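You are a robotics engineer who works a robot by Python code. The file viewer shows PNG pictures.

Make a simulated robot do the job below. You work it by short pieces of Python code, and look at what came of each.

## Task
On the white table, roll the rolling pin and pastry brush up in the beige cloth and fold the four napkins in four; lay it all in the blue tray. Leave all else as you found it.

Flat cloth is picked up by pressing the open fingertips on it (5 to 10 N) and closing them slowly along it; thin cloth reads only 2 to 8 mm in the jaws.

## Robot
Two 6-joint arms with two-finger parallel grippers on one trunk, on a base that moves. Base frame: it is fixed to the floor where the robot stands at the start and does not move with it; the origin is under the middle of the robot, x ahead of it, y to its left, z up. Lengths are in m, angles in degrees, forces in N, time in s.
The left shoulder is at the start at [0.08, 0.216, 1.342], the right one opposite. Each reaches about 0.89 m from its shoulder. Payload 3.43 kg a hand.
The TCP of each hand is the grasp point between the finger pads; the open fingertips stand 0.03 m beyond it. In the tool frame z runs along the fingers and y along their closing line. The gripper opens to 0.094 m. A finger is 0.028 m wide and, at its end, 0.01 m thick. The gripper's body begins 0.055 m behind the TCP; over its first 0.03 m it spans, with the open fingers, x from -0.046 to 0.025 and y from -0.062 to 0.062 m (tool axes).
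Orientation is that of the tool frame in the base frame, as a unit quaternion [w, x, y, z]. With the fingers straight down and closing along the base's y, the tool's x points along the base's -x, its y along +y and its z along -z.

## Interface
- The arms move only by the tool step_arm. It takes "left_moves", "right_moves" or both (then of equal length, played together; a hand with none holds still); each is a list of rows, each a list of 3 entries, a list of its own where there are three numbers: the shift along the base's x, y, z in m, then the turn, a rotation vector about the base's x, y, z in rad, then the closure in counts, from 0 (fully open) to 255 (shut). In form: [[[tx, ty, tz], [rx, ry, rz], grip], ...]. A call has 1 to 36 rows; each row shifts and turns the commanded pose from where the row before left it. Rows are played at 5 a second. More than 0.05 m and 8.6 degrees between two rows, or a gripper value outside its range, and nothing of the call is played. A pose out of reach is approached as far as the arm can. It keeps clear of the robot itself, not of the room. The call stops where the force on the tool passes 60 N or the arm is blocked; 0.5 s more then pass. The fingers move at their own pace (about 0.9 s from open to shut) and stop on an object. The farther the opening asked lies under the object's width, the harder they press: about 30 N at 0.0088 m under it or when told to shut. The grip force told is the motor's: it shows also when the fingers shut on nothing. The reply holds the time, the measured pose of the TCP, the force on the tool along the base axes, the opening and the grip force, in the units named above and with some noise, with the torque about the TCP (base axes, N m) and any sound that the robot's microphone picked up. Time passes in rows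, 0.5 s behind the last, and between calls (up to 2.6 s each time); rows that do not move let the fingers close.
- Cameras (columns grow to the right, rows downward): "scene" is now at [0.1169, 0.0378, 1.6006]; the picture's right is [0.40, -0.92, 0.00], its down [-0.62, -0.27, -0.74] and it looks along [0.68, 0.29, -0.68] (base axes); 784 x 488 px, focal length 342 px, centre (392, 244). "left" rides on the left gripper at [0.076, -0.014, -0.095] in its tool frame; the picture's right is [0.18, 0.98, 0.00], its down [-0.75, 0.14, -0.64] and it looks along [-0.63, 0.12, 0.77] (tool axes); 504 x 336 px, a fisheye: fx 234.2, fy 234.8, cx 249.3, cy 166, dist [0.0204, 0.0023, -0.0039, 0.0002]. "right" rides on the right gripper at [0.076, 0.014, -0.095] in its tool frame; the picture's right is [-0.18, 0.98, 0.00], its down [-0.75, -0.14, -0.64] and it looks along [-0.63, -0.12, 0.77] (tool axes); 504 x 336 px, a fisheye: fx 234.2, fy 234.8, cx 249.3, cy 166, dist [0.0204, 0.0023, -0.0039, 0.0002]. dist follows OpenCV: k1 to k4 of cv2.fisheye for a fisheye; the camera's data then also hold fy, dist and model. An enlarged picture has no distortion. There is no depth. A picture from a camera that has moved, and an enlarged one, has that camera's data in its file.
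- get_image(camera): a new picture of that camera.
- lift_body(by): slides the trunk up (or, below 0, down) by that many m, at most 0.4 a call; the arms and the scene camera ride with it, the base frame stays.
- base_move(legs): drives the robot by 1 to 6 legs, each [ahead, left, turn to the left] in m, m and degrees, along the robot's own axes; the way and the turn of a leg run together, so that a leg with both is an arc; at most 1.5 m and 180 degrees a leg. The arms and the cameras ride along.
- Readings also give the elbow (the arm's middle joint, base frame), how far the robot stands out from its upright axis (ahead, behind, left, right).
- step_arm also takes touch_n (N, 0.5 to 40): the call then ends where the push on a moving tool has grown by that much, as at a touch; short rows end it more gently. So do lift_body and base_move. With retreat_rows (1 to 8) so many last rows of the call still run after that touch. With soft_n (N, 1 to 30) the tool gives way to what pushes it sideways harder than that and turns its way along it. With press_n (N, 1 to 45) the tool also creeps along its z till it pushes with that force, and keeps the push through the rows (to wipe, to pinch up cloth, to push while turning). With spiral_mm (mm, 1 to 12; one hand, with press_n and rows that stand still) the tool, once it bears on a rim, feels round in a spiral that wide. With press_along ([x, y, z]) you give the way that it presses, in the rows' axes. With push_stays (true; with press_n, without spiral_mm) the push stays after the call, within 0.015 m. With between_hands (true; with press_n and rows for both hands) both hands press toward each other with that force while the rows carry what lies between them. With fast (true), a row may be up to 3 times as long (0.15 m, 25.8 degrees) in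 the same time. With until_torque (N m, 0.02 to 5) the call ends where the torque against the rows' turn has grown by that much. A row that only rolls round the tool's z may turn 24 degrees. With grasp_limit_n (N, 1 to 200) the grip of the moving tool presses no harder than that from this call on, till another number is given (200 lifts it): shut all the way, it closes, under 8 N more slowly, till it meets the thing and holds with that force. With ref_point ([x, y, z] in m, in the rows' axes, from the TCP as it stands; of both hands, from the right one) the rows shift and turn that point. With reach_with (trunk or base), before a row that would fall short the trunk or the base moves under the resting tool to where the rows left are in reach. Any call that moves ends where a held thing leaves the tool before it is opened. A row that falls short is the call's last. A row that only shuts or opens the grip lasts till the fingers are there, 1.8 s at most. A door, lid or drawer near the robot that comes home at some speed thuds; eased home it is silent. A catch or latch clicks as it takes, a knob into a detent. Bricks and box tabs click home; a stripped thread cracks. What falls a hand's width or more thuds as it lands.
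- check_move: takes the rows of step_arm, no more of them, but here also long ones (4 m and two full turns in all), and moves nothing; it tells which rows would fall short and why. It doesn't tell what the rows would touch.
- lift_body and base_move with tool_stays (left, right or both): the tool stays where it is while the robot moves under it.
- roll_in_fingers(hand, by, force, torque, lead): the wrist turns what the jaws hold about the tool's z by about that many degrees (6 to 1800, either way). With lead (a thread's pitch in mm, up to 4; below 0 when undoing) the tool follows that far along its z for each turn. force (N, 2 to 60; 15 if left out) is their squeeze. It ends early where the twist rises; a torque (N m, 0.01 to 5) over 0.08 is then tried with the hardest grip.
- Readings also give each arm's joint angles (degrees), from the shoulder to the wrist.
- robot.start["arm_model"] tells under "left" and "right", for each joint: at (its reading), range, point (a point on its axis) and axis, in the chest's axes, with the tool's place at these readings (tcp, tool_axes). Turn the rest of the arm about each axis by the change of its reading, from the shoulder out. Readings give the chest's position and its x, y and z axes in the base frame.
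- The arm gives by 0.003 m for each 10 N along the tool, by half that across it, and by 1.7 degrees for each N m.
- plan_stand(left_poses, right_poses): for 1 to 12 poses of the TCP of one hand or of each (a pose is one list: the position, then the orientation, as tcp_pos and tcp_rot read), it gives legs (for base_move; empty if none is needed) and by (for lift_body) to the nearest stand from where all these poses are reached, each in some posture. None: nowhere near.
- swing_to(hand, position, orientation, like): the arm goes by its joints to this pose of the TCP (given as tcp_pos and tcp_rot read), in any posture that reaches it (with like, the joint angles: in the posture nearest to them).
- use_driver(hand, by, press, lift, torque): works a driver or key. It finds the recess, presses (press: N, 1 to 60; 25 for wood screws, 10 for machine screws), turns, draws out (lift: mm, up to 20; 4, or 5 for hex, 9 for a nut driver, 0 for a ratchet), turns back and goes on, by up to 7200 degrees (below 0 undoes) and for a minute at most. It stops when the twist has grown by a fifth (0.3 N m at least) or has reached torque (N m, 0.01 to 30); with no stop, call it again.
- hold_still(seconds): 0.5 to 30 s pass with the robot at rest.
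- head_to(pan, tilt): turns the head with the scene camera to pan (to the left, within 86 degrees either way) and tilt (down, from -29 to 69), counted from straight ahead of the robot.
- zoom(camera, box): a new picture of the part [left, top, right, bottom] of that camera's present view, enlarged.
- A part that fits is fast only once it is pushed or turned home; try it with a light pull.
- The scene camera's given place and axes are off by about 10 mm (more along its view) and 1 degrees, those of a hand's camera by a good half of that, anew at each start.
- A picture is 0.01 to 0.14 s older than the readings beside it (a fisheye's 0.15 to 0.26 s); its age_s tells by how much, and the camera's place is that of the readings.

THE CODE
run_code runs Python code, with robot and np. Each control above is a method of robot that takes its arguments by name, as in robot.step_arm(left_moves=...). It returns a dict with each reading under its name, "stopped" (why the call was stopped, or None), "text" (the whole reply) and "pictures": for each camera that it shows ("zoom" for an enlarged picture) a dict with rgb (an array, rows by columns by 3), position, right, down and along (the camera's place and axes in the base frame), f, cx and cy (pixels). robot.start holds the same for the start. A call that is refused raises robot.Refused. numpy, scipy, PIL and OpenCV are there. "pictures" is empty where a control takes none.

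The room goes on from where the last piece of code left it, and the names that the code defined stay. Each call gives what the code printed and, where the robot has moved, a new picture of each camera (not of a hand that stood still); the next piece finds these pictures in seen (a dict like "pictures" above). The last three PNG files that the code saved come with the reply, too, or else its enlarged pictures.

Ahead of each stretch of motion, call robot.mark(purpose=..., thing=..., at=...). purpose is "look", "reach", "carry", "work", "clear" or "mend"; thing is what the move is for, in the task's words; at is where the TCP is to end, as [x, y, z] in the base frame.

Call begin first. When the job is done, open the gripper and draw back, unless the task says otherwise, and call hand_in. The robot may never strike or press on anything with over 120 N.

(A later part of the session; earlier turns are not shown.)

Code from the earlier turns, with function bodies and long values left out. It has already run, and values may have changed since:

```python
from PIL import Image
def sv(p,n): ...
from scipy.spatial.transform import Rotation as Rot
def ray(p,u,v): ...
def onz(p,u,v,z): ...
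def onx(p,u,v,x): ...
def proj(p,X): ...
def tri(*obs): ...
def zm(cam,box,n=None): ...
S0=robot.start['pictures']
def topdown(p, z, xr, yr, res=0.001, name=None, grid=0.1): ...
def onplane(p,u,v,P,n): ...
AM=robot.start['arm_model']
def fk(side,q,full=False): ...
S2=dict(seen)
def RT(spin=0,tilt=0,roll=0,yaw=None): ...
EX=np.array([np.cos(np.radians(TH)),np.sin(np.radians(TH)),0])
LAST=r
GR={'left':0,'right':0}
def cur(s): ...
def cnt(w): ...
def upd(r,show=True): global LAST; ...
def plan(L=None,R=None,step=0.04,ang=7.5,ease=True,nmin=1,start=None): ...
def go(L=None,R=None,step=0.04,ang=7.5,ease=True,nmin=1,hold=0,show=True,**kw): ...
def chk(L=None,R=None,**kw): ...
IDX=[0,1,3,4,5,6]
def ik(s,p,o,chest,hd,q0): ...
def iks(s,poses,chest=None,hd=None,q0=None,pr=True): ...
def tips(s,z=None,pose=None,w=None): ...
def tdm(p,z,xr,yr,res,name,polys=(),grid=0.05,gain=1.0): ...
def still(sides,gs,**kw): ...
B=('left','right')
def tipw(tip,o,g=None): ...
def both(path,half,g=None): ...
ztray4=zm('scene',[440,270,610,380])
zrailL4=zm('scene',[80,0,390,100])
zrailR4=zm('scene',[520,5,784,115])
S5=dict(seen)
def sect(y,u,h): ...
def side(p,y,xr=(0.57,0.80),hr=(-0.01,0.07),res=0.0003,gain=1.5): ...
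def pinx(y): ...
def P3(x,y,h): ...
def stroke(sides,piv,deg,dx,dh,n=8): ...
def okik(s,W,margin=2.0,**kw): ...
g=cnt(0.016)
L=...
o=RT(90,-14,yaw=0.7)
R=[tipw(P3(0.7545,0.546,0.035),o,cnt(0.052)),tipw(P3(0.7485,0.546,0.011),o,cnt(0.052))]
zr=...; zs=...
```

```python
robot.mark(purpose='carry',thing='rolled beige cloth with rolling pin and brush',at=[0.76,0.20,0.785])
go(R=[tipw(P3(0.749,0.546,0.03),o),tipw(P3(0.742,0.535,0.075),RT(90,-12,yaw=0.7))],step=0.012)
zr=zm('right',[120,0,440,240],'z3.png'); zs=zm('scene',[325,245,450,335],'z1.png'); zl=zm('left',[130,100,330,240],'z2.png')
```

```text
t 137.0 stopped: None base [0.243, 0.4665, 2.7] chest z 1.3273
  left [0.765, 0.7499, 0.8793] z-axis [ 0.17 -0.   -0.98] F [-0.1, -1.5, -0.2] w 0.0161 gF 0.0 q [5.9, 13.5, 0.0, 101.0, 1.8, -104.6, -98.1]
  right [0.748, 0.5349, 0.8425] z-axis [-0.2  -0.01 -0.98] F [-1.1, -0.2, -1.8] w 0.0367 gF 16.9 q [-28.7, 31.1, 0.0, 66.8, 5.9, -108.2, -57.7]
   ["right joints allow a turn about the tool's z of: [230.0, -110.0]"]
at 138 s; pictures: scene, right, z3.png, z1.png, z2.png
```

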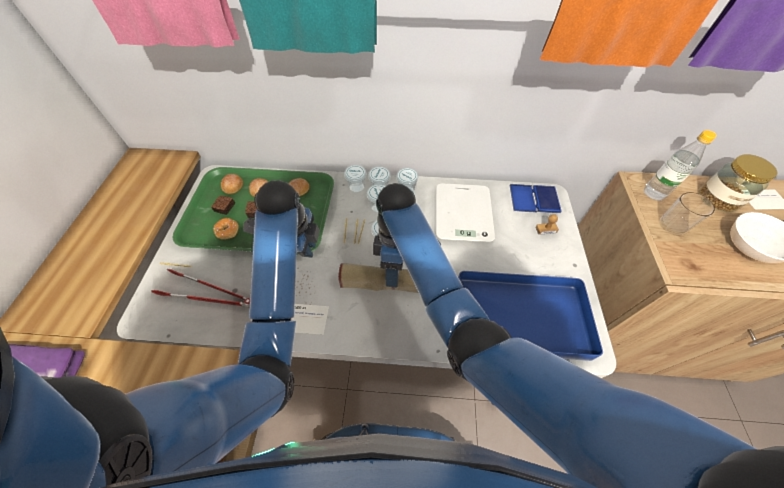

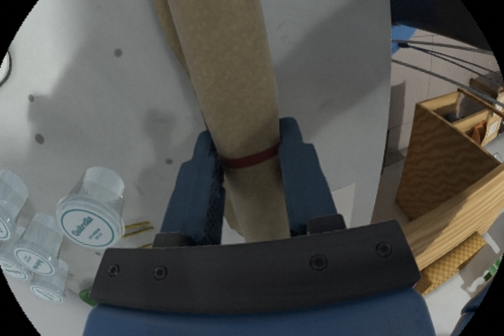

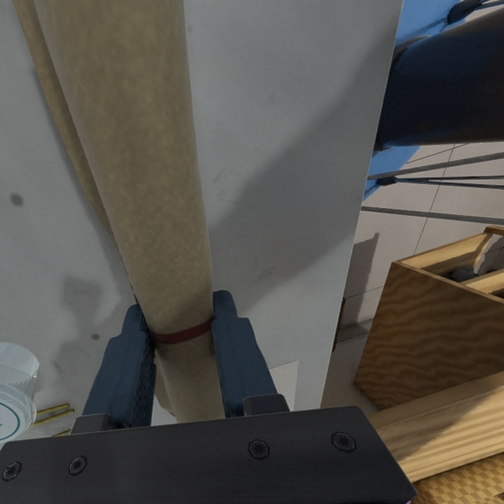

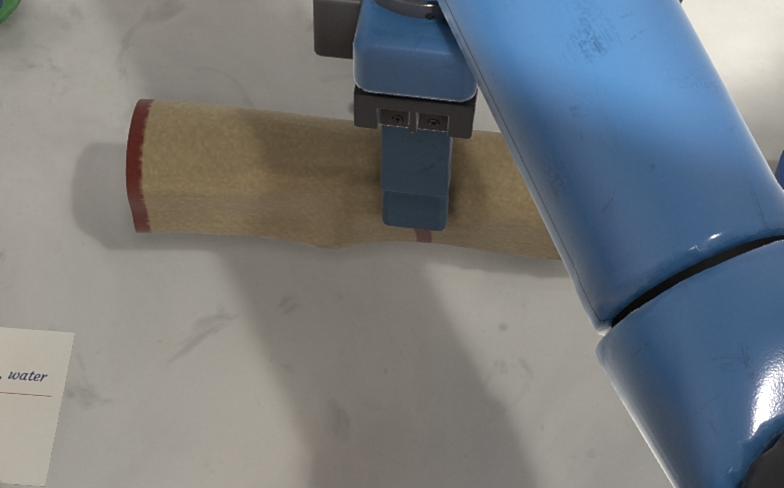

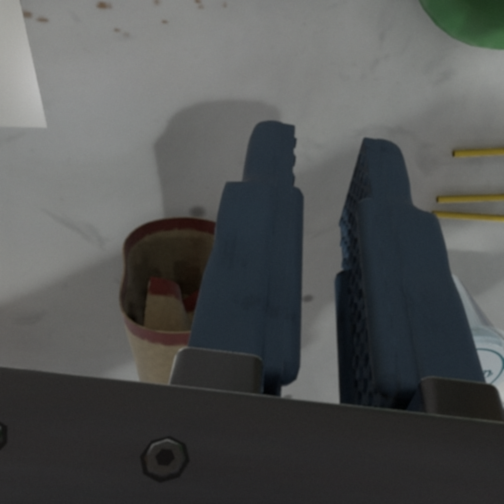

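```python
zt=zm('scene',[440,255,620,375])
ims=[tdm(p,z,(0.59,0.86),(0.02,0.40),0.0006,'z1.png',gain=1.3,grid=0.02) for p,z in [(ztray4,0.785),(S2['right'],0.785),(S5['right'],0.785),(S5['right'],0.743)]]
Image.fromarray(np.vstack([np.hstack(ims[:2]),np.hstack(ims[2:])])).save('z1.png')
```

```text
at 138 s; pictures: z1.png
```

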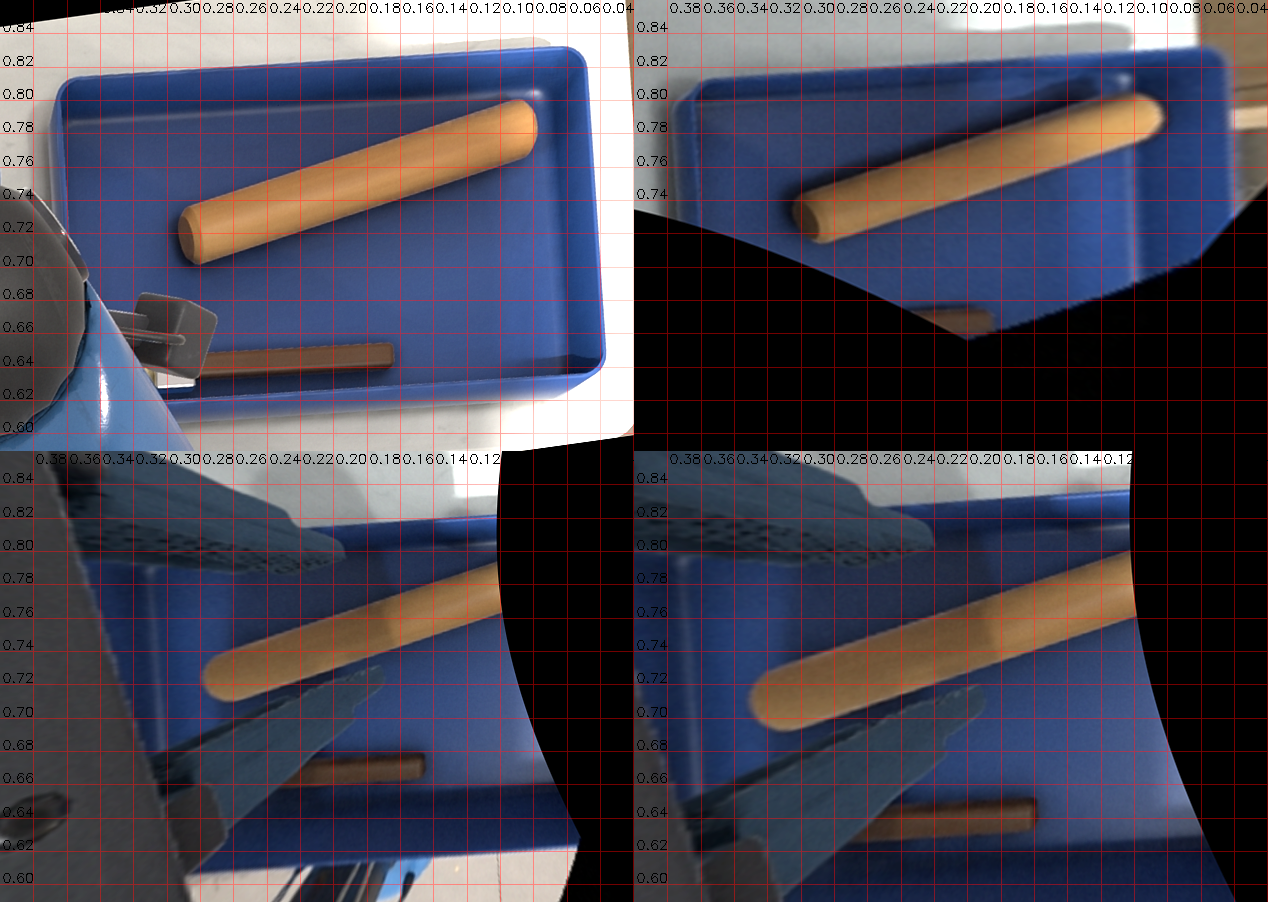

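```python
R=[tipw(P3(x,y,h),RT(90,t,yaw=w)) for x,y,h,t,w in [(0.725,0.47,0.092,-4,1),(0.70,0.33,0.092,0,2.5),(0.682,0.215,0.078,-1,3.5),(0.682,0.202,0.045,-7,3.5)]]
R2=[tipw(P3(x,y,h),RT(90,t,yaw=3.5)) for x,y,h,t in [(0.703,0.203,0.031,-12),(0.732,0.2045,0.021,-15),(0.757,0.206,0.0145,-15)]]
if okik('right',R+R2):
    go(R=R,step=0.03)
    zr=zm('right',[120,0,440,240],'z3.png'); zt=zm('scene',[440,255,620,375],'z1.png')
```

```text
bad right [0.7   0.33  0.862] [  -9.    6.  109.   -0. -114.  -81.] 0.0
  bad right [0.683 0.215 0.848] [   9.    2.  110.   -0. -113. -100.] 0.0
at 138 s; pictures: none, as the robot has not moved
```

```python
R=[tipw(P3(x,y,h),RT(90,t,yaw=w)) for x,y,h,t,w in [(0.725,0.47,0.092,-3,1),(0.70,0.33,0.092,4,2.5),(0.682,0.215,0.078,3,3.5),(0.682,0.202,0.047,-5,3.5)]]
if okik('right',R+R2):
    go(R=R,step=0.03)
    zr=zm('right',[120,0,440,240],'z3.png'); zt=zm('scene',[440,255,620,375],'z1.png')
```

```text
t 141.0 stopped: None base [0.243, 0.4665, 2.7] chest z 1.3274
  left [0.7645, 0.7497, 0.8796] z-axis [ 0.17 -0.   -0.98] F [-0.4, 0.1, -1.7] w 0.0161 gF 0.1 q [5.9, 13.5, 0.0, 101.0, 1.8, -104.6, -98.1]
  right [0.684, 0.2013, 0.8172] z-axis [-0.09 -0.   -1.  ] F [0.9, -1.6, -0.1] w 0.0367 gF 16.8 q [11.0, 3.8, 0.0, 102.4, -0.9, -111.3, -101.9]
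   ["right joints allow a turn about the tool's z of: [270.0, -70.0]"]
at 141 s; pictures: scene, right, z3.png, z1.png
```

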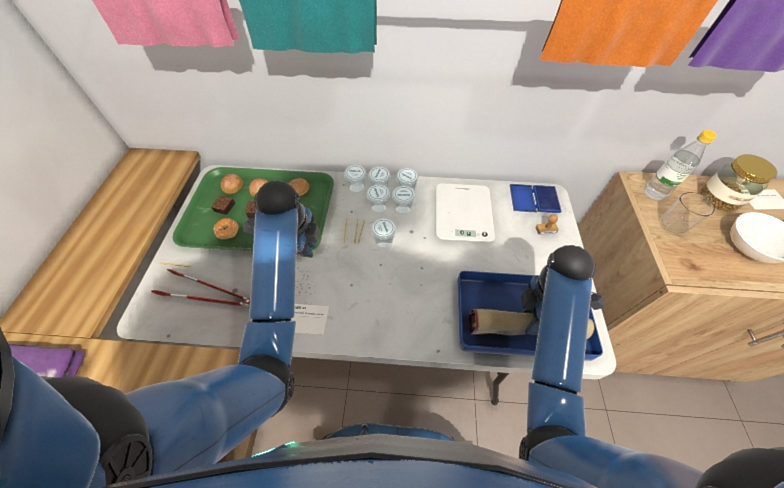

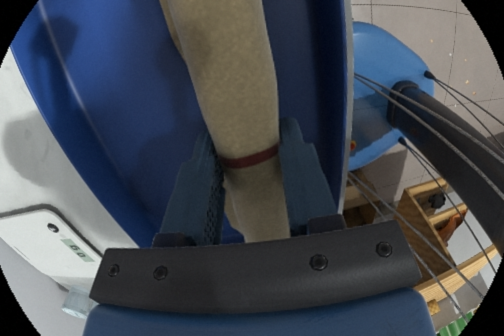

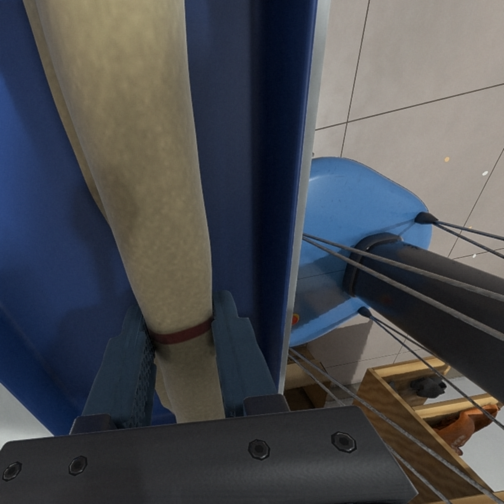

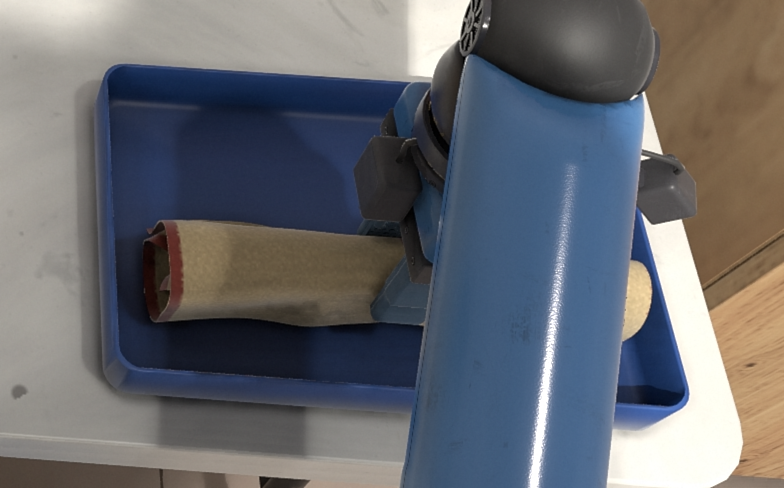

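```python
za=zm('scene',[455,295,515,345],'z2.png')
go(R=R2,step=0.008,hold=1)
zr=zm('right',[120,0,440,240],'z3.png'); zb=zm('scene',[450,270,530,330],'z1.png')
```

```text
t 144.1 stopped: None base [0.243, 0.4665, 2.7] chest z 1.3275
  left [0.7643, 0.75, 0.8796] z-axis [ 0.17 -0.   -0.98] F [-0.1, 0.8, -1.4] w 0.0161 gF 0.1 q [5.9, 13.5, 0.0, 101.0, 1.8, -104.5, -98.1]
  right [0.765, 0.2067, 0.7855] z-axis [-0.26 -0.02 -0.97] F [-3.3, -0.2, 6.5] w 0.0367 gF 17.7 q [8.1, 22.2, 0.0, 70.4, -2.4, -107.4, -99.6]
   ["right joints allow a turn about the tool's z of: [270.0, -70.0]"]
at 144 s; pictures: scene, right, z2.png, z3.png, z1.png
```

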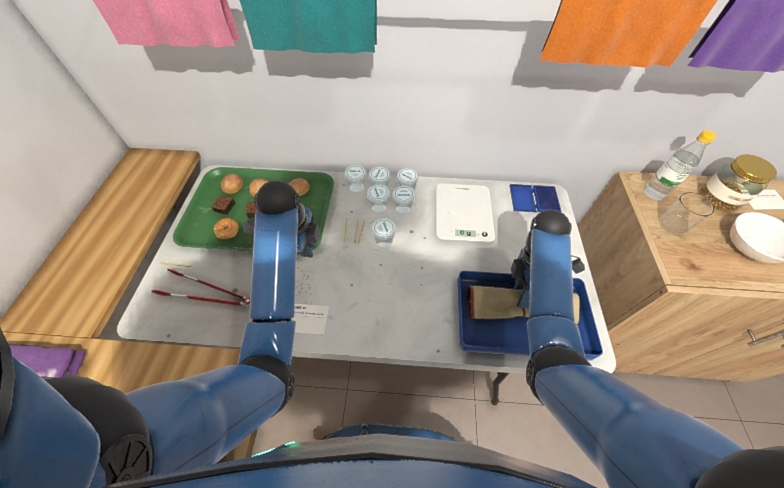

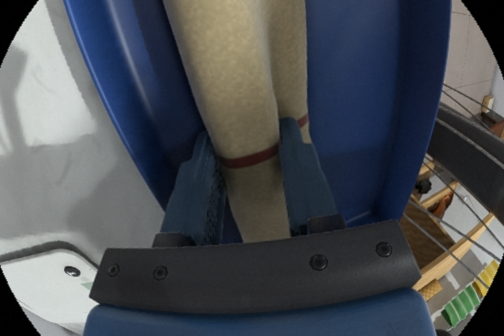

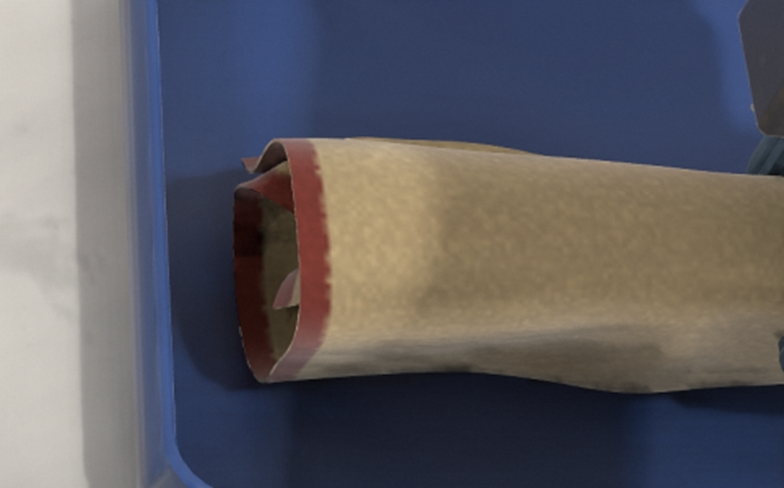

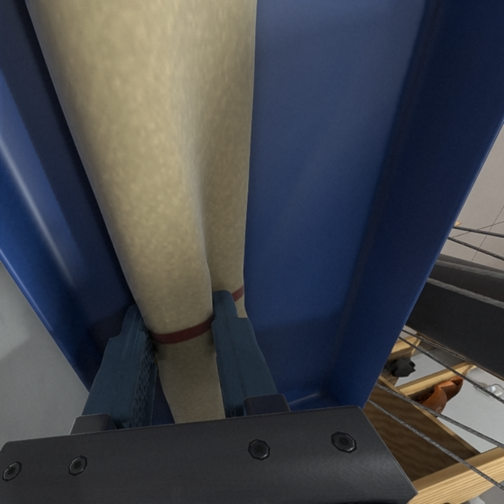

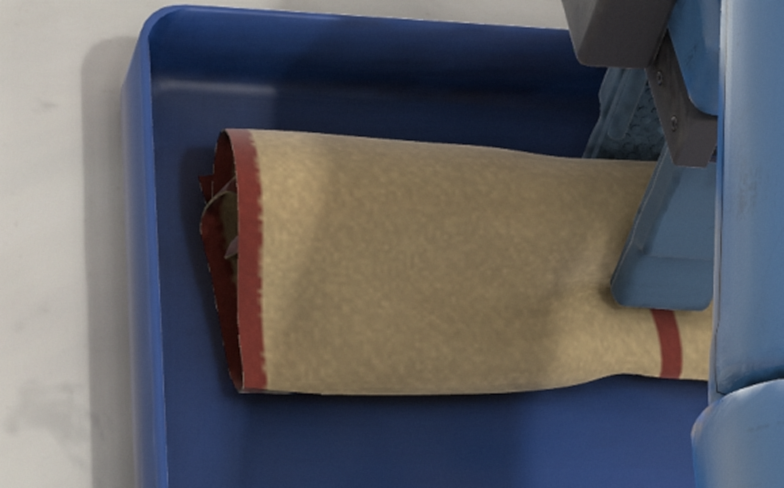

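```python
robot.mark(purpose='clear',thing='rolled beige cloth',at=[0.75,0.206,0.825])
go(R=[tipw(P3(0.7575,0.2065,0.0165),RT(90,-15,yaw=3.5),cnt(0.047))],nmin=2,ease=False,hold=1,grasp_limit_n=200,show=False)
go(R=[tipw(P3(0.764,0.2065,0.045),RT(90,-13,yaw=3.5)),tipw(P3(0.756,0.206,0.058),RT(90,-5,yaw=3.5),cnt(0.04)),tipw(P3(0.748,0.206,0.056),RT(90,0,yaw=3.5),cnt(0.012))],step=0.012,ang=3)
zr=zm('right',[120,0,440,240],'z3.png'); zb=zm('scene',[450,265,610,365],'z1.png')
tdm(zr,0.765,(0.66,0.86),(0.04,0.36),0.0004,'z2.png',tips('right'),gain=1.2,grid=0.02);
```

```text
t 148.1 stopped: None base [0.243, 0.4665, 2.7] chest z 1.3273
  left [0.7648, 0.7497, 0.8794] z-axis [ 0.17 -0.   -0.98] F [-1.2, 0.6, -0.2] w 0.0161 gF 0.0 q [5.9, 13.5, 0.0, 101.0, 1.8, -104.6, -98.1]
  right [0.7475, 0.2064, 0.8263] z-axis [ 0.  0. -1.] F [-0.3, -0.4, 1.2] w 0.0119 gF 0.1 q [9.5, 10.8, 0.0, 95.4, 0.1, -106.1, -100.2]
   ["right joints allow a turn about the tool's z of: [270.0, -70.0]"]
at 148 s; pictures: scene, right, z3.png, z1.png, z2.png
```

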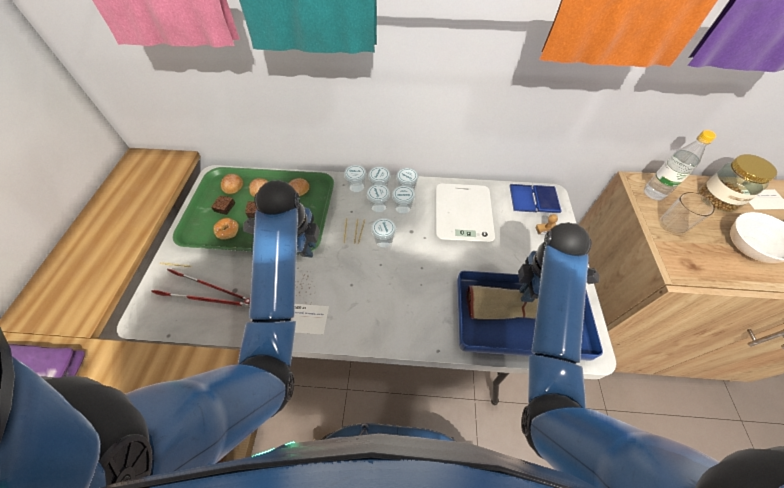

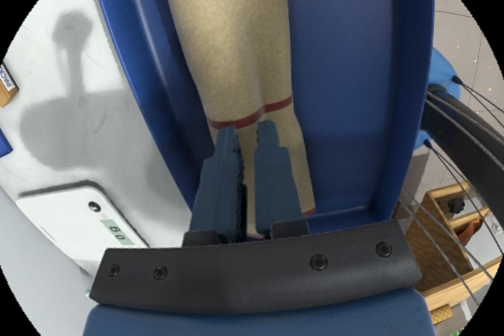

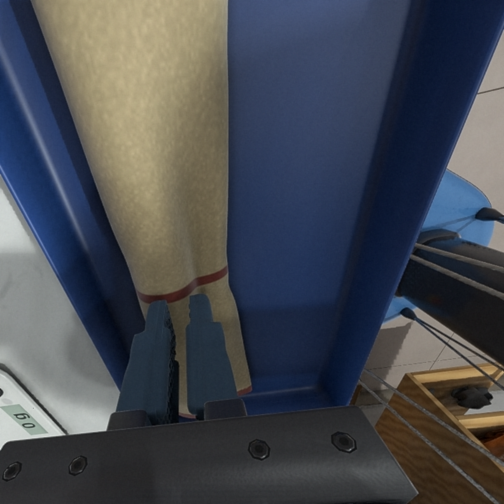

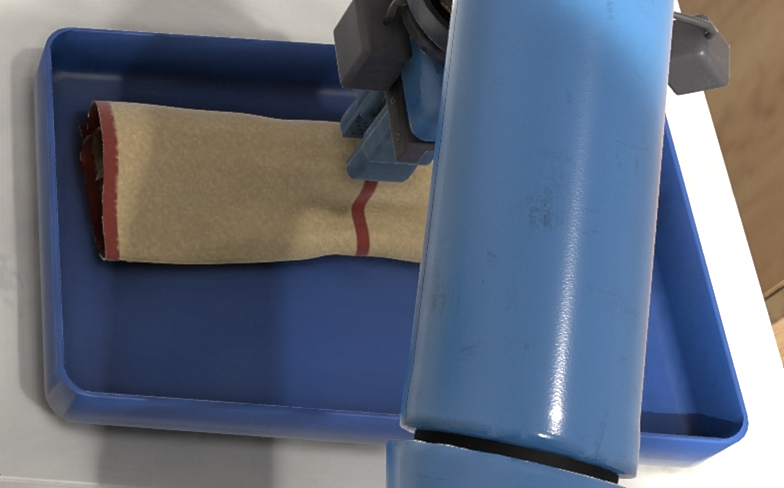

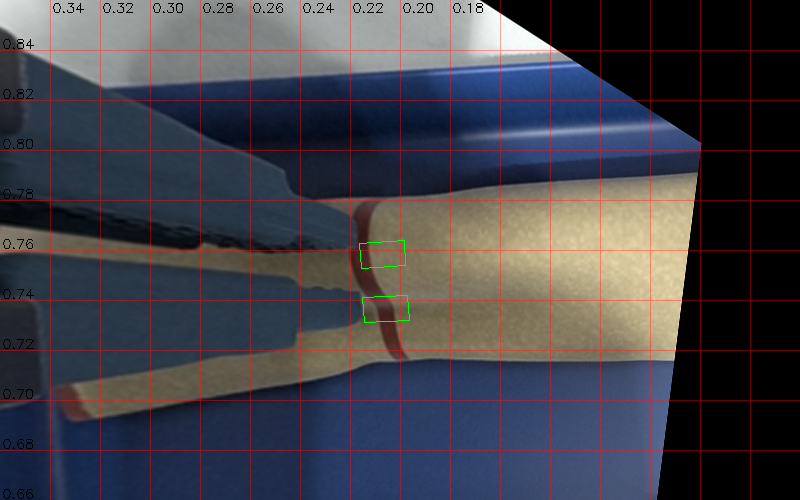

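```python
robot.mark(purpose='work',thing='roll the beige cloth on to close it',at=[0.793,0.209,0.81])
g=GR['right']
go(R=[tipw(P3(0.7475,0.2055,0.0435),RT(90,0,yaw=3.5))],step=0.01,show=False)
still(['right'],[g]*5,press_n=5)
p_,_=cur('right')
go(R=[(p_+0.046*EX,None)],step=0.005,press_n=5)
zr=zm('right',[120,0,440,240],'z3.png'); zb=zm('scene',[450,265,530,325],'z1.png')
```

```text
t 150.5 stopped: None base [0.243, 0.4665, 2.7] chest z 1.3274
  left [0.7645, 0.7499, 0.8795] z-axis [ 0.17 -0.   -0.98] F [-0.9, 0.5, -0.3] w 0.0161 gF 0.0 q [5.9, 13.5, 0.0, 101.0, 1.8, -104.6, -98.1]
  right [0.7468, 0.2055, 0.8091] z-axis [ 0.  0. -1.] F [-1.0, -0.6, 4.8] w 0.0119 gF 0.1 q [9.7, 10.4, 0.0, 92.7, 0.1, -103.1, -100.4]
   ["right joints allow a turn about the tool's z of: [270.0, -70.0]"]
t 153.0 stopped: None base [0.243, 0.4665, 2.7] chest z 1.3273
  left [0.7647, 0.7499, 0.8794] z-axis [ 0.17 -0.   -0.98] F [-1.1, 0.6, -0.2] w 0.0161 gF 0.1 q [5.9, 13.5, 0.0, 101.0, 1.8, -104.6, -98.1]
  right [0.793, 0.2076, 0.8103] z-axis [-0.  0. -1.] F [-0.6, -1.1, 5.3] w 0.0119 gF 0.0 q [8.7, 17.9, 0.0, 82.6, 0.1, -100.6, -99.5]
   ["right joints allow a turn about the tool's z of: [270.0, -70.0]"]
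at 153 s; pictures: scene, right, z3.png, z1.png
```

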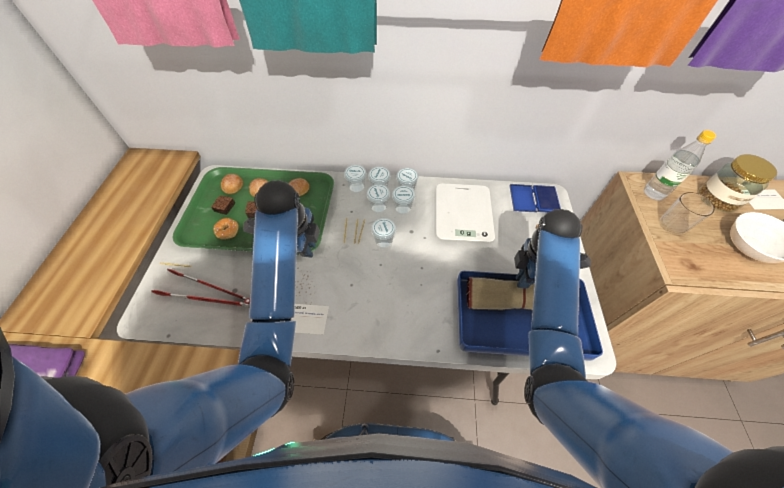

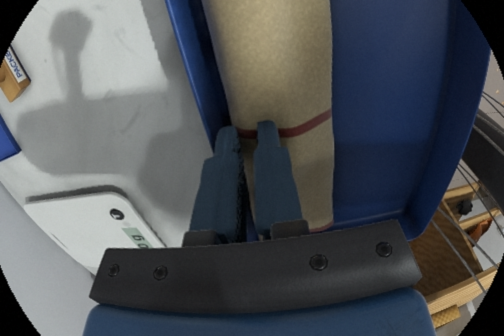

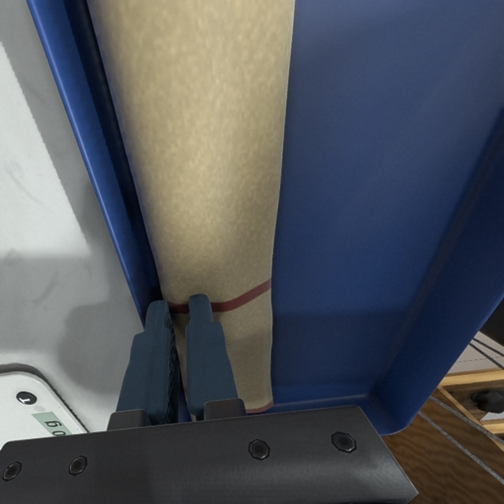

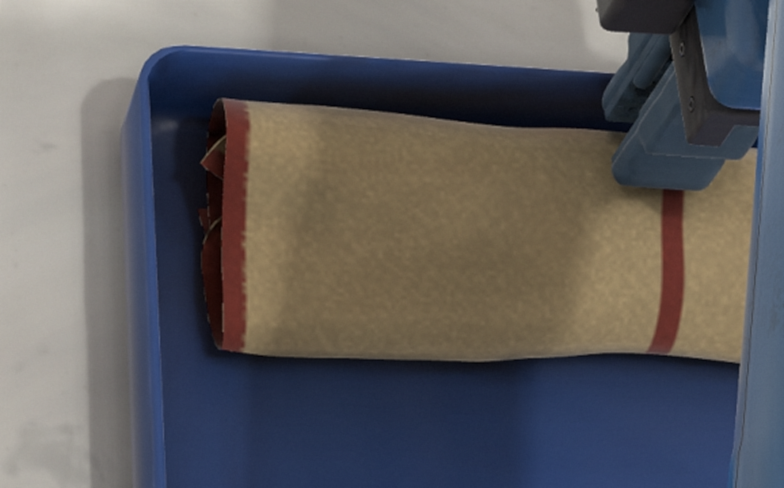

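```python
robot.mark(purpose='clear',thing='rolled beige cloth',at=[0.77,0.23,0.92])
go(R=[([0.793,0.208,0.84],None),([0.775,0.215,0.90],RT(90,12,yaw=3),cnt(0.03))],step=0.03)
zr=zm('right',[100,0,440,240],'z3.png'); zb=zm('scene',[450,265,530,325],'z1.png')
Image.fromarray(np.vstack([zrailL4['rgb'],zrailR4['rgb']])).save('z2.png')
```

```text
t 154.5 stopped: None base [0.243, 0.4665, 2.7] chest z 1.3273
  left [0.7647, 0.7499, 0.8795] z-axis [ 0.17 -0.   -0.98] F [-1.1, 0.7, -0.2] w 0.0161 gF 0.0 q [5.9, 13.5, 0.0, 101.0, 1.8, -104.6, -98.1]
  right [0.7747, 0.2151, 0.8986] z-axis [ 0.21  0.01 -0.98] F [-1.6, -2.4, -0.3] w 0.0297 gF 0.2 q [8.7, 11.3, 0.0, 107.4, 1.6, -106.6, -98.3]
   ["right joints allow a turn about the tool's z of: [270.0, -70.0]"]
at 155 s; pictures: scene, right, z3.png, z1.png, z2.png
```

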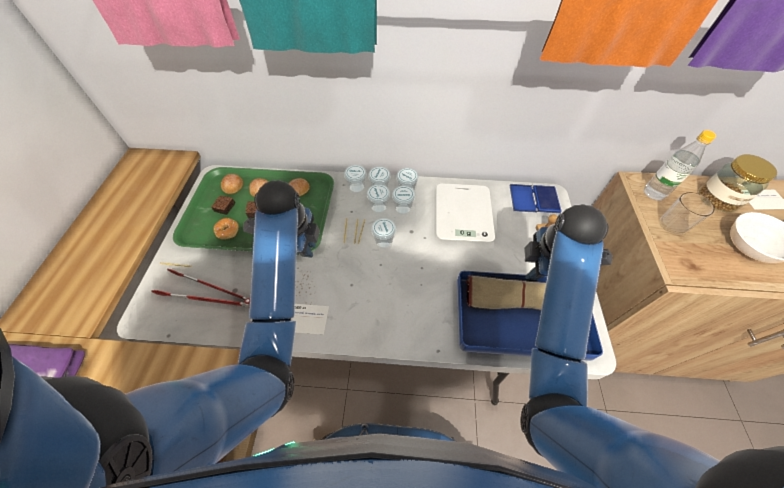

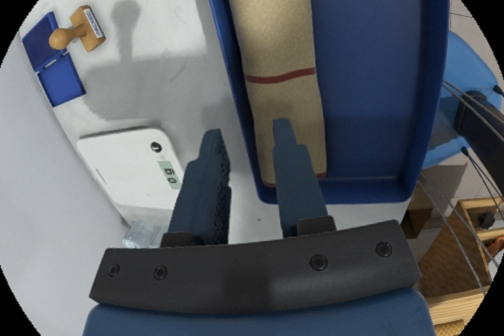

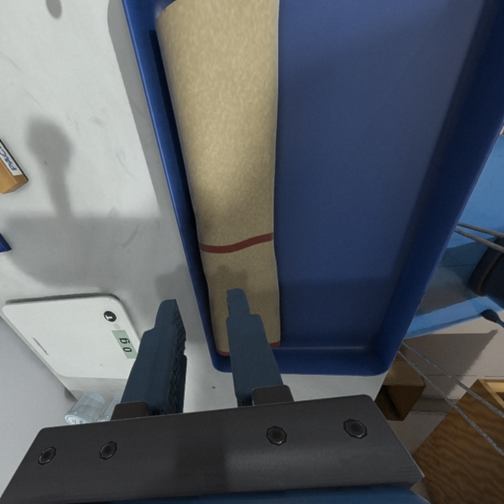

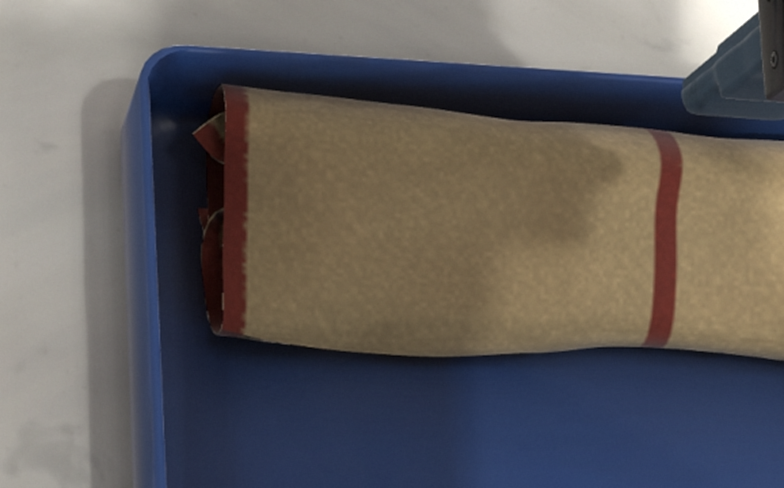

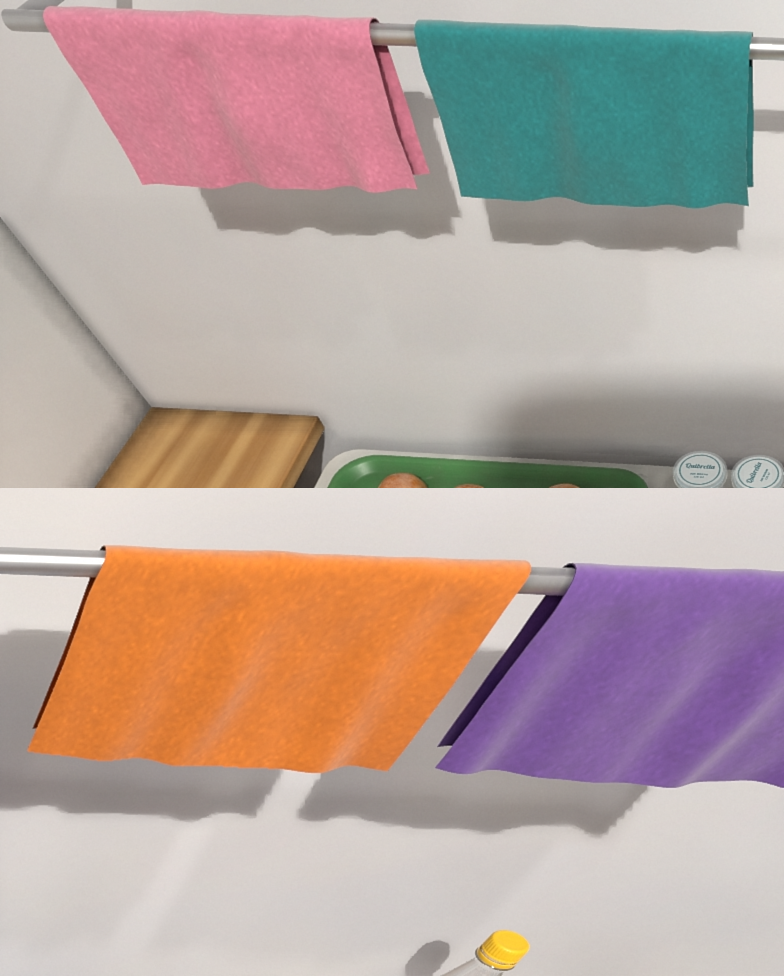

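```python
def A_(x,y): return (S0['scene'],280+(x-392)/3.253,85+(y-244)/3.253)
def B_(x,y): return (S0['scene'],575+(x-392)/2.703,120+(y-244)/2.703)
obs={'pinkTL':[A_(91,94),(zrailL4,46,9)],'pinkTR':[A_(306,115),(zrailL4,372,19)],'pinkBL':[A_(135,236),(zrailL4,143,184)],'pinkBRf':[A_(329,256),(zrailL4,416,189)],'pinkBRb':[A_(344,247),(zrailL4,429,174)],
'tealTL':[A_(336,119),(zrailL4,416,20)],'tealTR':[A_(583,143),(zrailL4,753,32)],'tealBL':[A_(362,266),(zrailL4,461,196)],'tealBRf':[A_(586,294),(zrailL4,749,206)],'tealBRb':[A_(595,280),(zrailL4,753,186)],
'orTL':[B_(55,97),(zrailR4,106,57)],'orTR':[B_(329,125),(zrailR4,531,73)],'orBL':[B_(35,231),(zrailR4,28,263)],'orBR':[B_(282,268),(zrailR4,388,282)],
'puTL':[B_(361,128),(zrailR4,576,75)],'puBL':[B_(316,269),(zrailR4,435,280)]}
NP={}
for k,o in obs.items():
    X,e=tri(*o); NP[k]=X; print(k,X,e.round(4))
print('puTR',onplane(*B_(686,162),NP['puTL'],EX),'puBR',onplane(*B_(601,314),NP['puBL'],EX))
zc=zm('scene',[600,160,784,400],'z1.png')
print('cabinet corner',tri((S0['scene'],553,229),(S2['scene'],614,176)),tri((S0['scene'],523,298),(S2['scene'],664,291)))
print('bottle cap',tri((S0['scene'],602,197),(S2['scene'],703,141)))
```

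```text
pinkTL [0.9809 1.1105 1.3527] [0.0014 0.0014]
pinkTR [1.0066 0.875  1.3498] [0.0006 0.0006]
pinkBL [0.9858 1.1264 1.2197] [0.0007 0.0007]
pinkBRf [1.0037 0.8871 1.2249] [0.0001 0.0001]
pinkBRb [1.0198 0.8802 1.2295] [0.0002 0.0002]
tealTL [1.0096 0.8433 1.3492] [0.0011 0.0011]
tealTR [1.035  0.6012 1.346 ] [0.0001 0.0001]
tealBL [1.0072 0.851  1.2194] [0.0002 0.0002]
tealBRf [1.0243 0.607  1.221 ] [0.0004 0.0004]
tealBRb [1.0414 0.6063 1.2285] [0.0003 0.0003]
orTL [1.0556 0.2834 1.345 ] [0. 0.]
orTR [1.0709 0.0372 1.3445] [0.0002 0.0002]
orBL [1.0485 0.288  1.2177] [0.0006 0.0006]
orBR [1.0643 0.0417 1.2149] [0.0006 0.0006]
puTL [1.0735 0.0108 1.3442] [0.0005 0.0005]
puBL [1.0673 0.0114 1.2176] [0.001 0.001]
puTR [ 1.0865 -0.2357  1.3445] puBR [ 1.0801 -0.2331  1.2148]
cabinet corner (array([ 1.2409, -0.1198,  0.7891]), array([0.0005, 0.0005])) (array([ 0.7492, -0.0484,  0.9194]), array([0.0025, 0.0025]))
bottle cap (array([ 1.1466, -0.1987,  1.0132]), array([0.0001, 0.0001]))
at 155 s; pictures: z1.png
```

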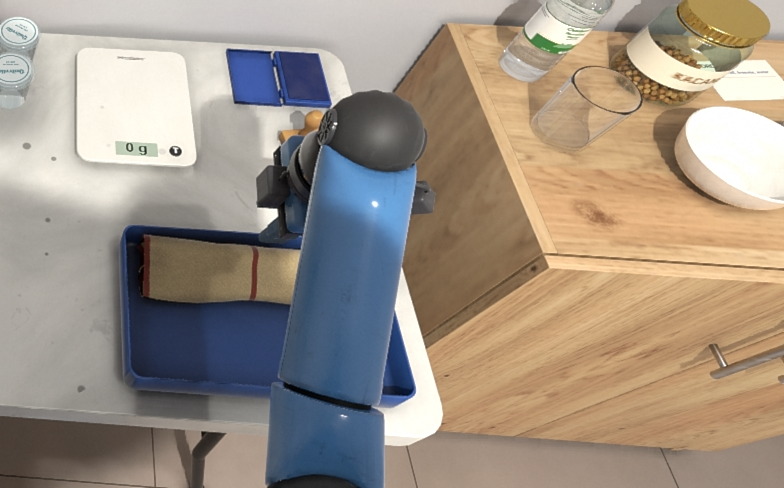

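```python
import time, itertools
def railx(y): return 1.056-(y-0.283)*np.tan(np.radians(3.3))
RZ=1.337
def RR(side,tilt,lean=0):
    # jaws across the rail; lean turns the hand about its closing line (positive: fingers point toward +y)
    o=RT(-90 if side=='left' else 90,tilt,yaw=3.3); ax=RT(0,tilt,yaw=3.3).apply([-1,0,0])
    return Rot.from_rotvec(ax*np.radians(lean))*o
print(RR('left',30,20).apply([0,0,1]),RR('left',30,20).apply([0,1,0]))
QN={'left':[0,40,0,60,0,-80,-85],'right':[0,40,0,60,0,-80,-95]}
def marg(s,W,chest,hd):
    rg=np.array(AM[s]['range'])[IDX].copy(); rg[2,0]=12
    res=iks(s,W,chest=chest,hd=hd,q0=QN[s],pr=False)
    return min((np.minimum(q[IDX]-rg[:,0],rg[:,1]-q[IDX]).min() if e<0.005 else -100*e-10) for q,e in res)
def railW(s,y,tilt,lean):
    o=RR(s,tilt,lean); c=np.array([railx(y),y,RZ]); z=o.apply([0,0,1]); n=RT(0,tilt,yaw=3.3).apply([0,0,1])
    return [tipw(c+0.008*n,o),tipw(c-0.05*n,o)]
CY={'pink':1.012,'teal':0.73,'orange':0.162,'purple':-0.111}
t0=time.time()
for bx,by,hd in [(0.32,0.47,3),(0.35,0.47,3)]:
  for cz in (1.39,1.45):
    for nm in ('teal','orange'):
        out=[]
        for tilt,lean in [(25,0),(35,0),(45,0),(35,20),(45,20)]:
            ln=lean*np.sign(CY[nm]-by)
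            out.append('%d/%d: %.0f %.0f'%(tilt,ln,marg('left',railW('left',CY[nm]+0.085,tilt,ln),[bx,by,cz],hd),marg('right',railW('right',CY[nm]-0.085,tilt,ln),[bx,by,cz],hd)))
        print(bx,by,cz,nm,out)
print(time.time()-t0)
```

```text
[ 0.4494  0.3685 -0.8138] [0.8646 0.0499 0.5   ]
0.32 0.47 1.39 teal ['25/0: -47 7', '35/0: -35 6', '45/0: -20 10', '35/20: -26 7', '45/20: -14 12']
0.32 0.47 1.39 orange ['25/0: -37 -33', '35/0: -24 -22', '45/0: -12 1', '35/-20: 24 -16', '45/-20: 26 3']
0.32 0.47 1.45 teal ['25/0: -38 7', '35/0: -25 8', '45/0: 0 13', '35/20: -17 11', '45/20: 3 16']
0.32 0.47 1.45 orange ['25/0: -33 -25', '35/0: -20 -14', '45/0: 8 5', '35/-20: 26 2', '45/-20: 29 8']
0.35 0.47 1.39 teal ['25/0: -57 -12', '35/0: -43 1', '45/0: -28 6', '35/20: -34 3', '45/20: -22 8']
0.35 0.47 1.39 orange ['25/0: -26 -45', '35/0: -14 -32', '45/0: 19 -18', '35/-20: 18 -26', '45/-20: 21 -14']
0.35 0.47 1.45 teal ['25/0: -47 1', '35/0: -33 3', '45/0: -18 9', '35/20: -25 6', '45/20: -12 12']
0.35 0.47 1.45 orange ['25/0: -22 -37', '35/0: 3 -23', '45/0: 21 1', '35/-20: 20 -16', '45/-20: 24 4']
1.6138699054718018
at 155 s; pictures: none, as the robot has not moved
```

```python
def best(nm,bx,by,hd,cz,tilts=(30,40,50),half=0.085):
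    out=[]
    for tilt in tilts:
        r_=[]
        for s,sg in (('left',1),('right',-1)):
            c=[(marg(s,railW(s,CY[nm]+sg*half,tilt,ln),[bx,by,cz],hd)-0.2*abs(ln),ln) for ln in (-20,0,20)]
            r_.append(max(c))
        out.append('t%d L%.0f(%d) R%.0f(%d)'%(tilt,r_[0][0],r_[0][1],r_[1][0],r_[1][1]))
    return out
for bx,by in [(0.24,0.467),(0.28,0.467)]:
  for cz in (1.43,1.50):
    for nm in ('teal','orange'):
        print(bx,by,cz,nm,best(nm,bx,by,2.8,cz))
for bx,by,hd in [(0.28,0.2,2.8),(0.28,0.1,2.8),(0.28,0.35,-20),(0.30,0.467,-30)]:
    print(bx,by,hd,'purple',best('purple',bx,by,hd,1.48))
for bx,by,hd in [(0.30,0.55,2.8),(0.30,0.55,20),(0.33,0.50,30),(0.33,0.55,30),(0.28,0.62,15)]:
    print(bx,by,hd,'pink',best('pink',bx,by,hd,1.48))
```

```text
0.24 0.467 1.43 teal ['t30 L4(0) R7(20)', 't40 L8(0) R22(20)', 't50 L14(0) R28(0)']
0.24 0.467 1.43 orange ['t30 L-43(-20) R12(0)', 't40 L-30(-20) R14(0)', 't50 L-17(-20) R19(0)']
0.24 0.467 1.5 teal ['t30 L8(0) R15(20)', 't40 L13(0) R26(20)', 't50 L21(0) R33(0)']
0.24 0.467 1.5 orange ['t30 L-42(-20) R15(0)', 't40 L-29(-20) R18(0)', 't50 L-17(-20) R25(0)']
0.28 0.467 1.43 teal ['t30 L-17(20) R14(0)', 't40 L1(0) R17(0)', 't50 L8(0) R21(0)']
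0.28 0.467 1.43 orange ['t30 L-25(-20) R3(0)', 't40 L10(-20) R6(0)', 't50 L29(-20) R13(0)']
0.28 0.467 1.5 teal ['t30 L1(0) R18(0)', 't40 L7(0) R20(0)', 't50 L15(0) R27(20)']
0.28 0.467 1.5 orange ['t30 L-23(-20) R6(0)', 't40 L14(-20) R12(0)', 't50 L30(-20) R19(0)']
0.28 0.2 2.8 purple ['t30 L-32(-20) R9(0)', 't40 L-19(-20) R13(0)', 't50 L19(-20) R20(0)']
0.28 0.1 2.8 purple ['t30 L18(-20) R5(0)', 't40 L24(-20) R10(0)', 't50 L30(0) R17(0)']
0.28 0.35 -20 purple ['t30 L-31(-20) R-40(-20)', 't40 L-20(-20) R-26(-20)', 't50 L12(-20) R8(-20)']
0.3 0.467 -30 purple ['t30 L-48(-20) R-84(-20)', 't40 L-39(-20) R-73(-20)', 't50 L-31(-20) R-63(-20)']
0.3 0.55 2.8 pink ['t30 L5(0) R-38(20)', 't40 L10(0) R-26(20)', 't50 L17(0) R-15(20)']
0.3 0.55 20 pink ['t30 L18(0) R21(20)', 't40 L20(0) R23(20)', 't50 L26(0) R29(20)']
0.33 0.5 30 pink ['t30 L9(20) R15(20)', 't40 L25(20) R20(0)', 't50 L32(0) R25(20)']
0.33 0.55 30 pink ['t30 L18(20) R9(0)', 't40 L22(0) R12(20)', 't50 L28(0) R19(20)']
0.28 0.62 15 pink ['t30 L11(0) R18(20)', 't40 L15(0) R22(0)', 't50 L22(0) R27(20)']
at 155 s; pictures: none, as the robot has not moved
```

```python
def okplan(L=None,R=None,chest=None,hd=None,start=None,margin=1.5,q0=None,**kw):
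    out,tr=plan(L,R,start=start,**kw); ok=True; info={}
    for s,(pp,oo) in tr.items():
        res=iks(s,[(pp[i],oo[i]) for i in range(len(pp))],chest=chest,hd=hd,pr=False,q0=None if q0 is None else q0[s]); rg=np.array(AM[s]['range'])[IDX].copy(); rg[2,0]=8
        ms=[(np.minimum(q[IDX]-rg[:,0],rg[:,1]-q[IDX]).min() if e<0.005 else -100*e-10) for q,e in res]
        dq=max(np.abs(res[i+1][0]-res[i][0]).max() for i in range(len(res)-1))
        i=int(np.argmin(ms[1:]))+1; print('  ',s,'rows',len(pp)-1,'min margin %.1f at row %d'%(ms[i],i),pp[i].round(3),res[i][0][IDX].round(0),'max joint step %.0f'%dq)
        if ms[i]<margin: ok=False
    return ok
def pregrasp(s,y,tilt,lean=0,back=0.06,g=cnt(0.05)):
    o=RR(s,tilt,lean); n=RT(0,tilt,yaw=3.3).apply([0,0,1]); return tipw(np.array([railx(y),y,RZ])-back*n,o,g)
dz=0.113
st={s:(cur(s)[0]+[0,0,dz],cur(s)[1],GR[s]) for s in B}
ch=np.array(LAST['chest position'])+[0,0,dz]
g=cnt(0.05)
L=[([0.86,0.79,1.16],RR('left',35),g),([0.915,0.81,1.33],RR('left',45),g),pregrasp('left',0.815,40)]
R=[([0.86,0.42,1.16],RR('right',33),g),([0.925,0.60,1.33],RR('right',43),g),pregrasp('right',0.645,40)]
print(okplan(L,R,chest=ch,start=st))
```

```text
left rows 17 min margin 6.3 at row 16 [0.956 0.812 1.391] [  10.   60.   89.    7. -109.  -95.] max joint step 8
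   right rows 17 min margin 8.5 at row 1 [0.782 0.231 1.021] [   6.   12.  108.    1. -107.  -96.] max joint step 13
True
at 155 s; pictures: none, as the robot has not moved
```

```python
robot.mark(purpose='reach',thing='teal napkin',at=list(L[-1][0]))
upd(robot.lift_body(by=0.113),False)
go(L,R,step=0.045)
```

```text
t 160.0 stopped: None base [0.243, 0.4665, 2.7] chest z 1.44
  left [0.9675, 0.812, 1.4068] z-axis [ 0.64  0.04 -0.77] F [-0.1, 1.1, -2.4] w 0.05 gF 0.1 q [9.8, 63.9, 0.0, 84.3, 6.2, -108.6, -95.3]
  right [0.9771, 0.6422, 1.4075] z-axis [ 0.64  0.03 -0.76] F [-0.5, -1.8, 0.3] w 0.0486 gF 0.0 q [-33.6, 78.7, 0.0, 47.8, -20.8, -91.3, -63.8]
   ["left joints allow a turn about the tool's z of: [70.0, -260.0]", "right joints allow a turn about the tool's z of: [230.0, -100.0]"]
at 160 s; pictures: scene, right, left
```

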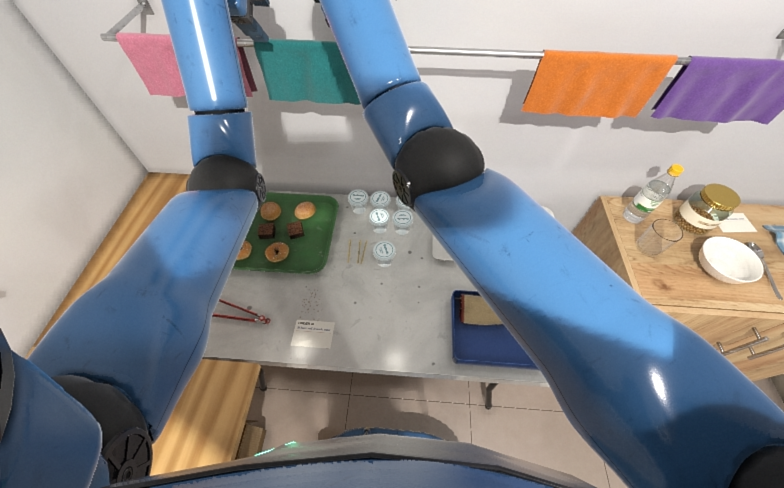

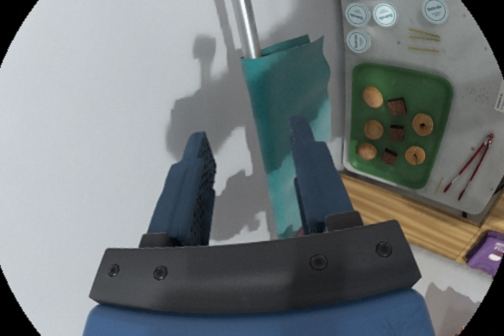

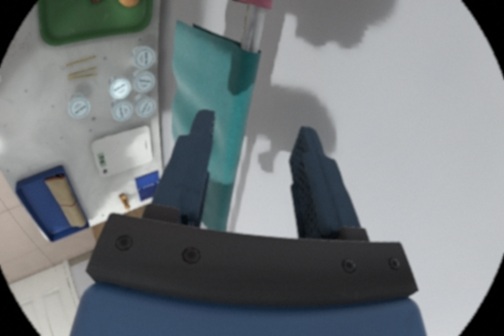

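```python
S6=dict(seen)
zl6=zm('left',[165,0,305,110],'z1.png'); zr6=zm('right',[215,0,355,110],'z2.png'); zs6=zm('scene',[230,20,430,120],'z3.png')
for s in B:
    p,o=cur(s); w=LAST[s+'_gripper_width']
    print(s,proj(seen[s],[p+o.apply([0.012,y,0.03]) for y in (-w/2,0,w/2)]).round(1).tolist())
```

```text
left [[211.7, 108.5], [253.1, 114.9], [293.0, 122.1]]
right [[207.5, 124.7], [246.3, 117.8], [286.7, 111.5]]
at 160 s; pictures: z1.png, z2.png, z3.png
```

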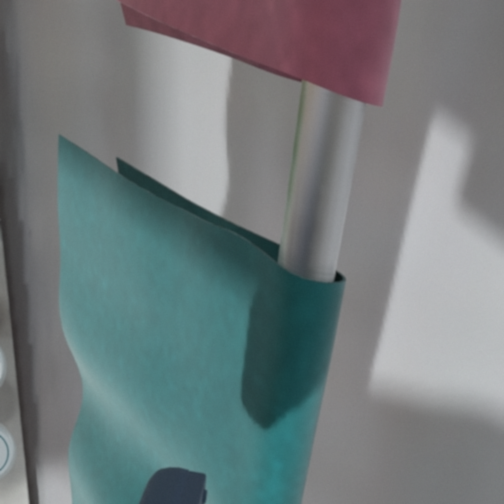

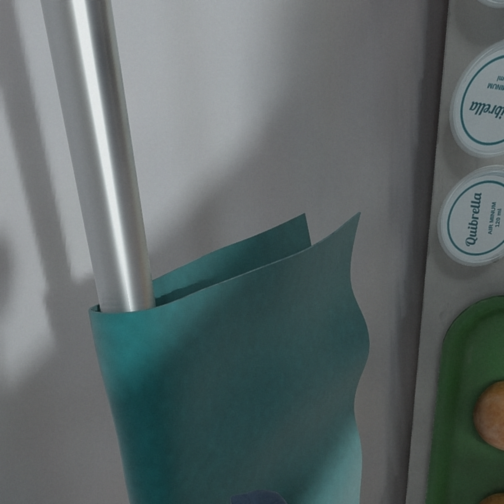

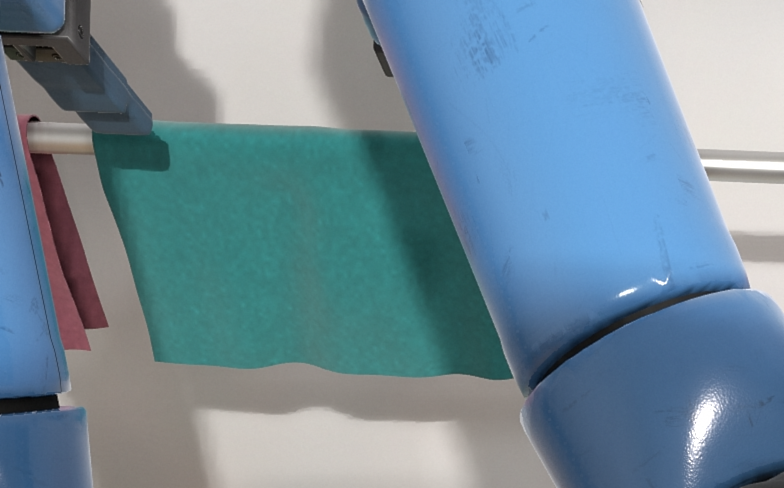

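```python
print('BL front',tri((zl6,59,135),(zs6,155,361),(zrailL4,461,196)))
print('BR front',tri((zr6,360,212),(zrailL4,749,206),A_(586,294)))
print('BR back',tri((zr6,305,213),(zrailL4,753,186),A_(595,280)))
print('rail@TL',tri((zl6,308,266),(zs6,93,139),(zrailL4,417,35)))
print('rail@TR',tri((zr6,125,305),(zrailL4,753,48),A_(581,156)))
def angw(p,a,b): return np.arccos(ray(p,*a)[1]@ray(p,*b)[1])
def raildist(p,e1,e2,f1,f2):
    # two points on each silhouette edge -> centre plane normal, half angle
    n1=np.cross(ray(p,*e1)[1],ray(p,*e2)[1]);n1/=np.linalg.norm(n1); n2=np.cross(ray(p,*f1)[1],ray(p,*f2)[1]);n2/=np.linalg.norm(n2)
    return (n1+n2)/np.linalg.norm(n1+n2),np.arccos(n1@n2)/2
nl,al=raildist(zl6,(303,85),(279,255),(362,105),(336,270)); nr,ar=raildist(zr6,(41,0),(99,300),(109,0),(155,300))
print(nl,al,nr,ar,zl6['position'],zr6['position'])
```

```text
BL front (array([1.0124, 0.8562, 1.2147]), array([0.0043, 0.002 , 0.0022]))
BR front (array([1.0219, 0.6096, 1.2218]), array([0.0063, 0.0028, 0.0036]))
BR back (array([1.0383, 0.6084, 1.2295]), array([0.0061, 0.0026, 0.0036]))
rail@TL (array([1.0191, 0.8527, 1.3352]), array([0.0029, 0.0013, 0.0018]))
rail@TR (array([1.0289, 0.6039, 1.3376]), array([0.0062, 0.0034, 0.0029]))
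[-0.7423 -0.0609 -0.6673] 0.039313159395301986 [0.7419 0.0515 0.6685] 0.037089523220085706 [0.8912 0.8834 1.4708] [0.9098 0.5615 1.4704]
at 160 s; pictures: none, as the robot has not moved
```

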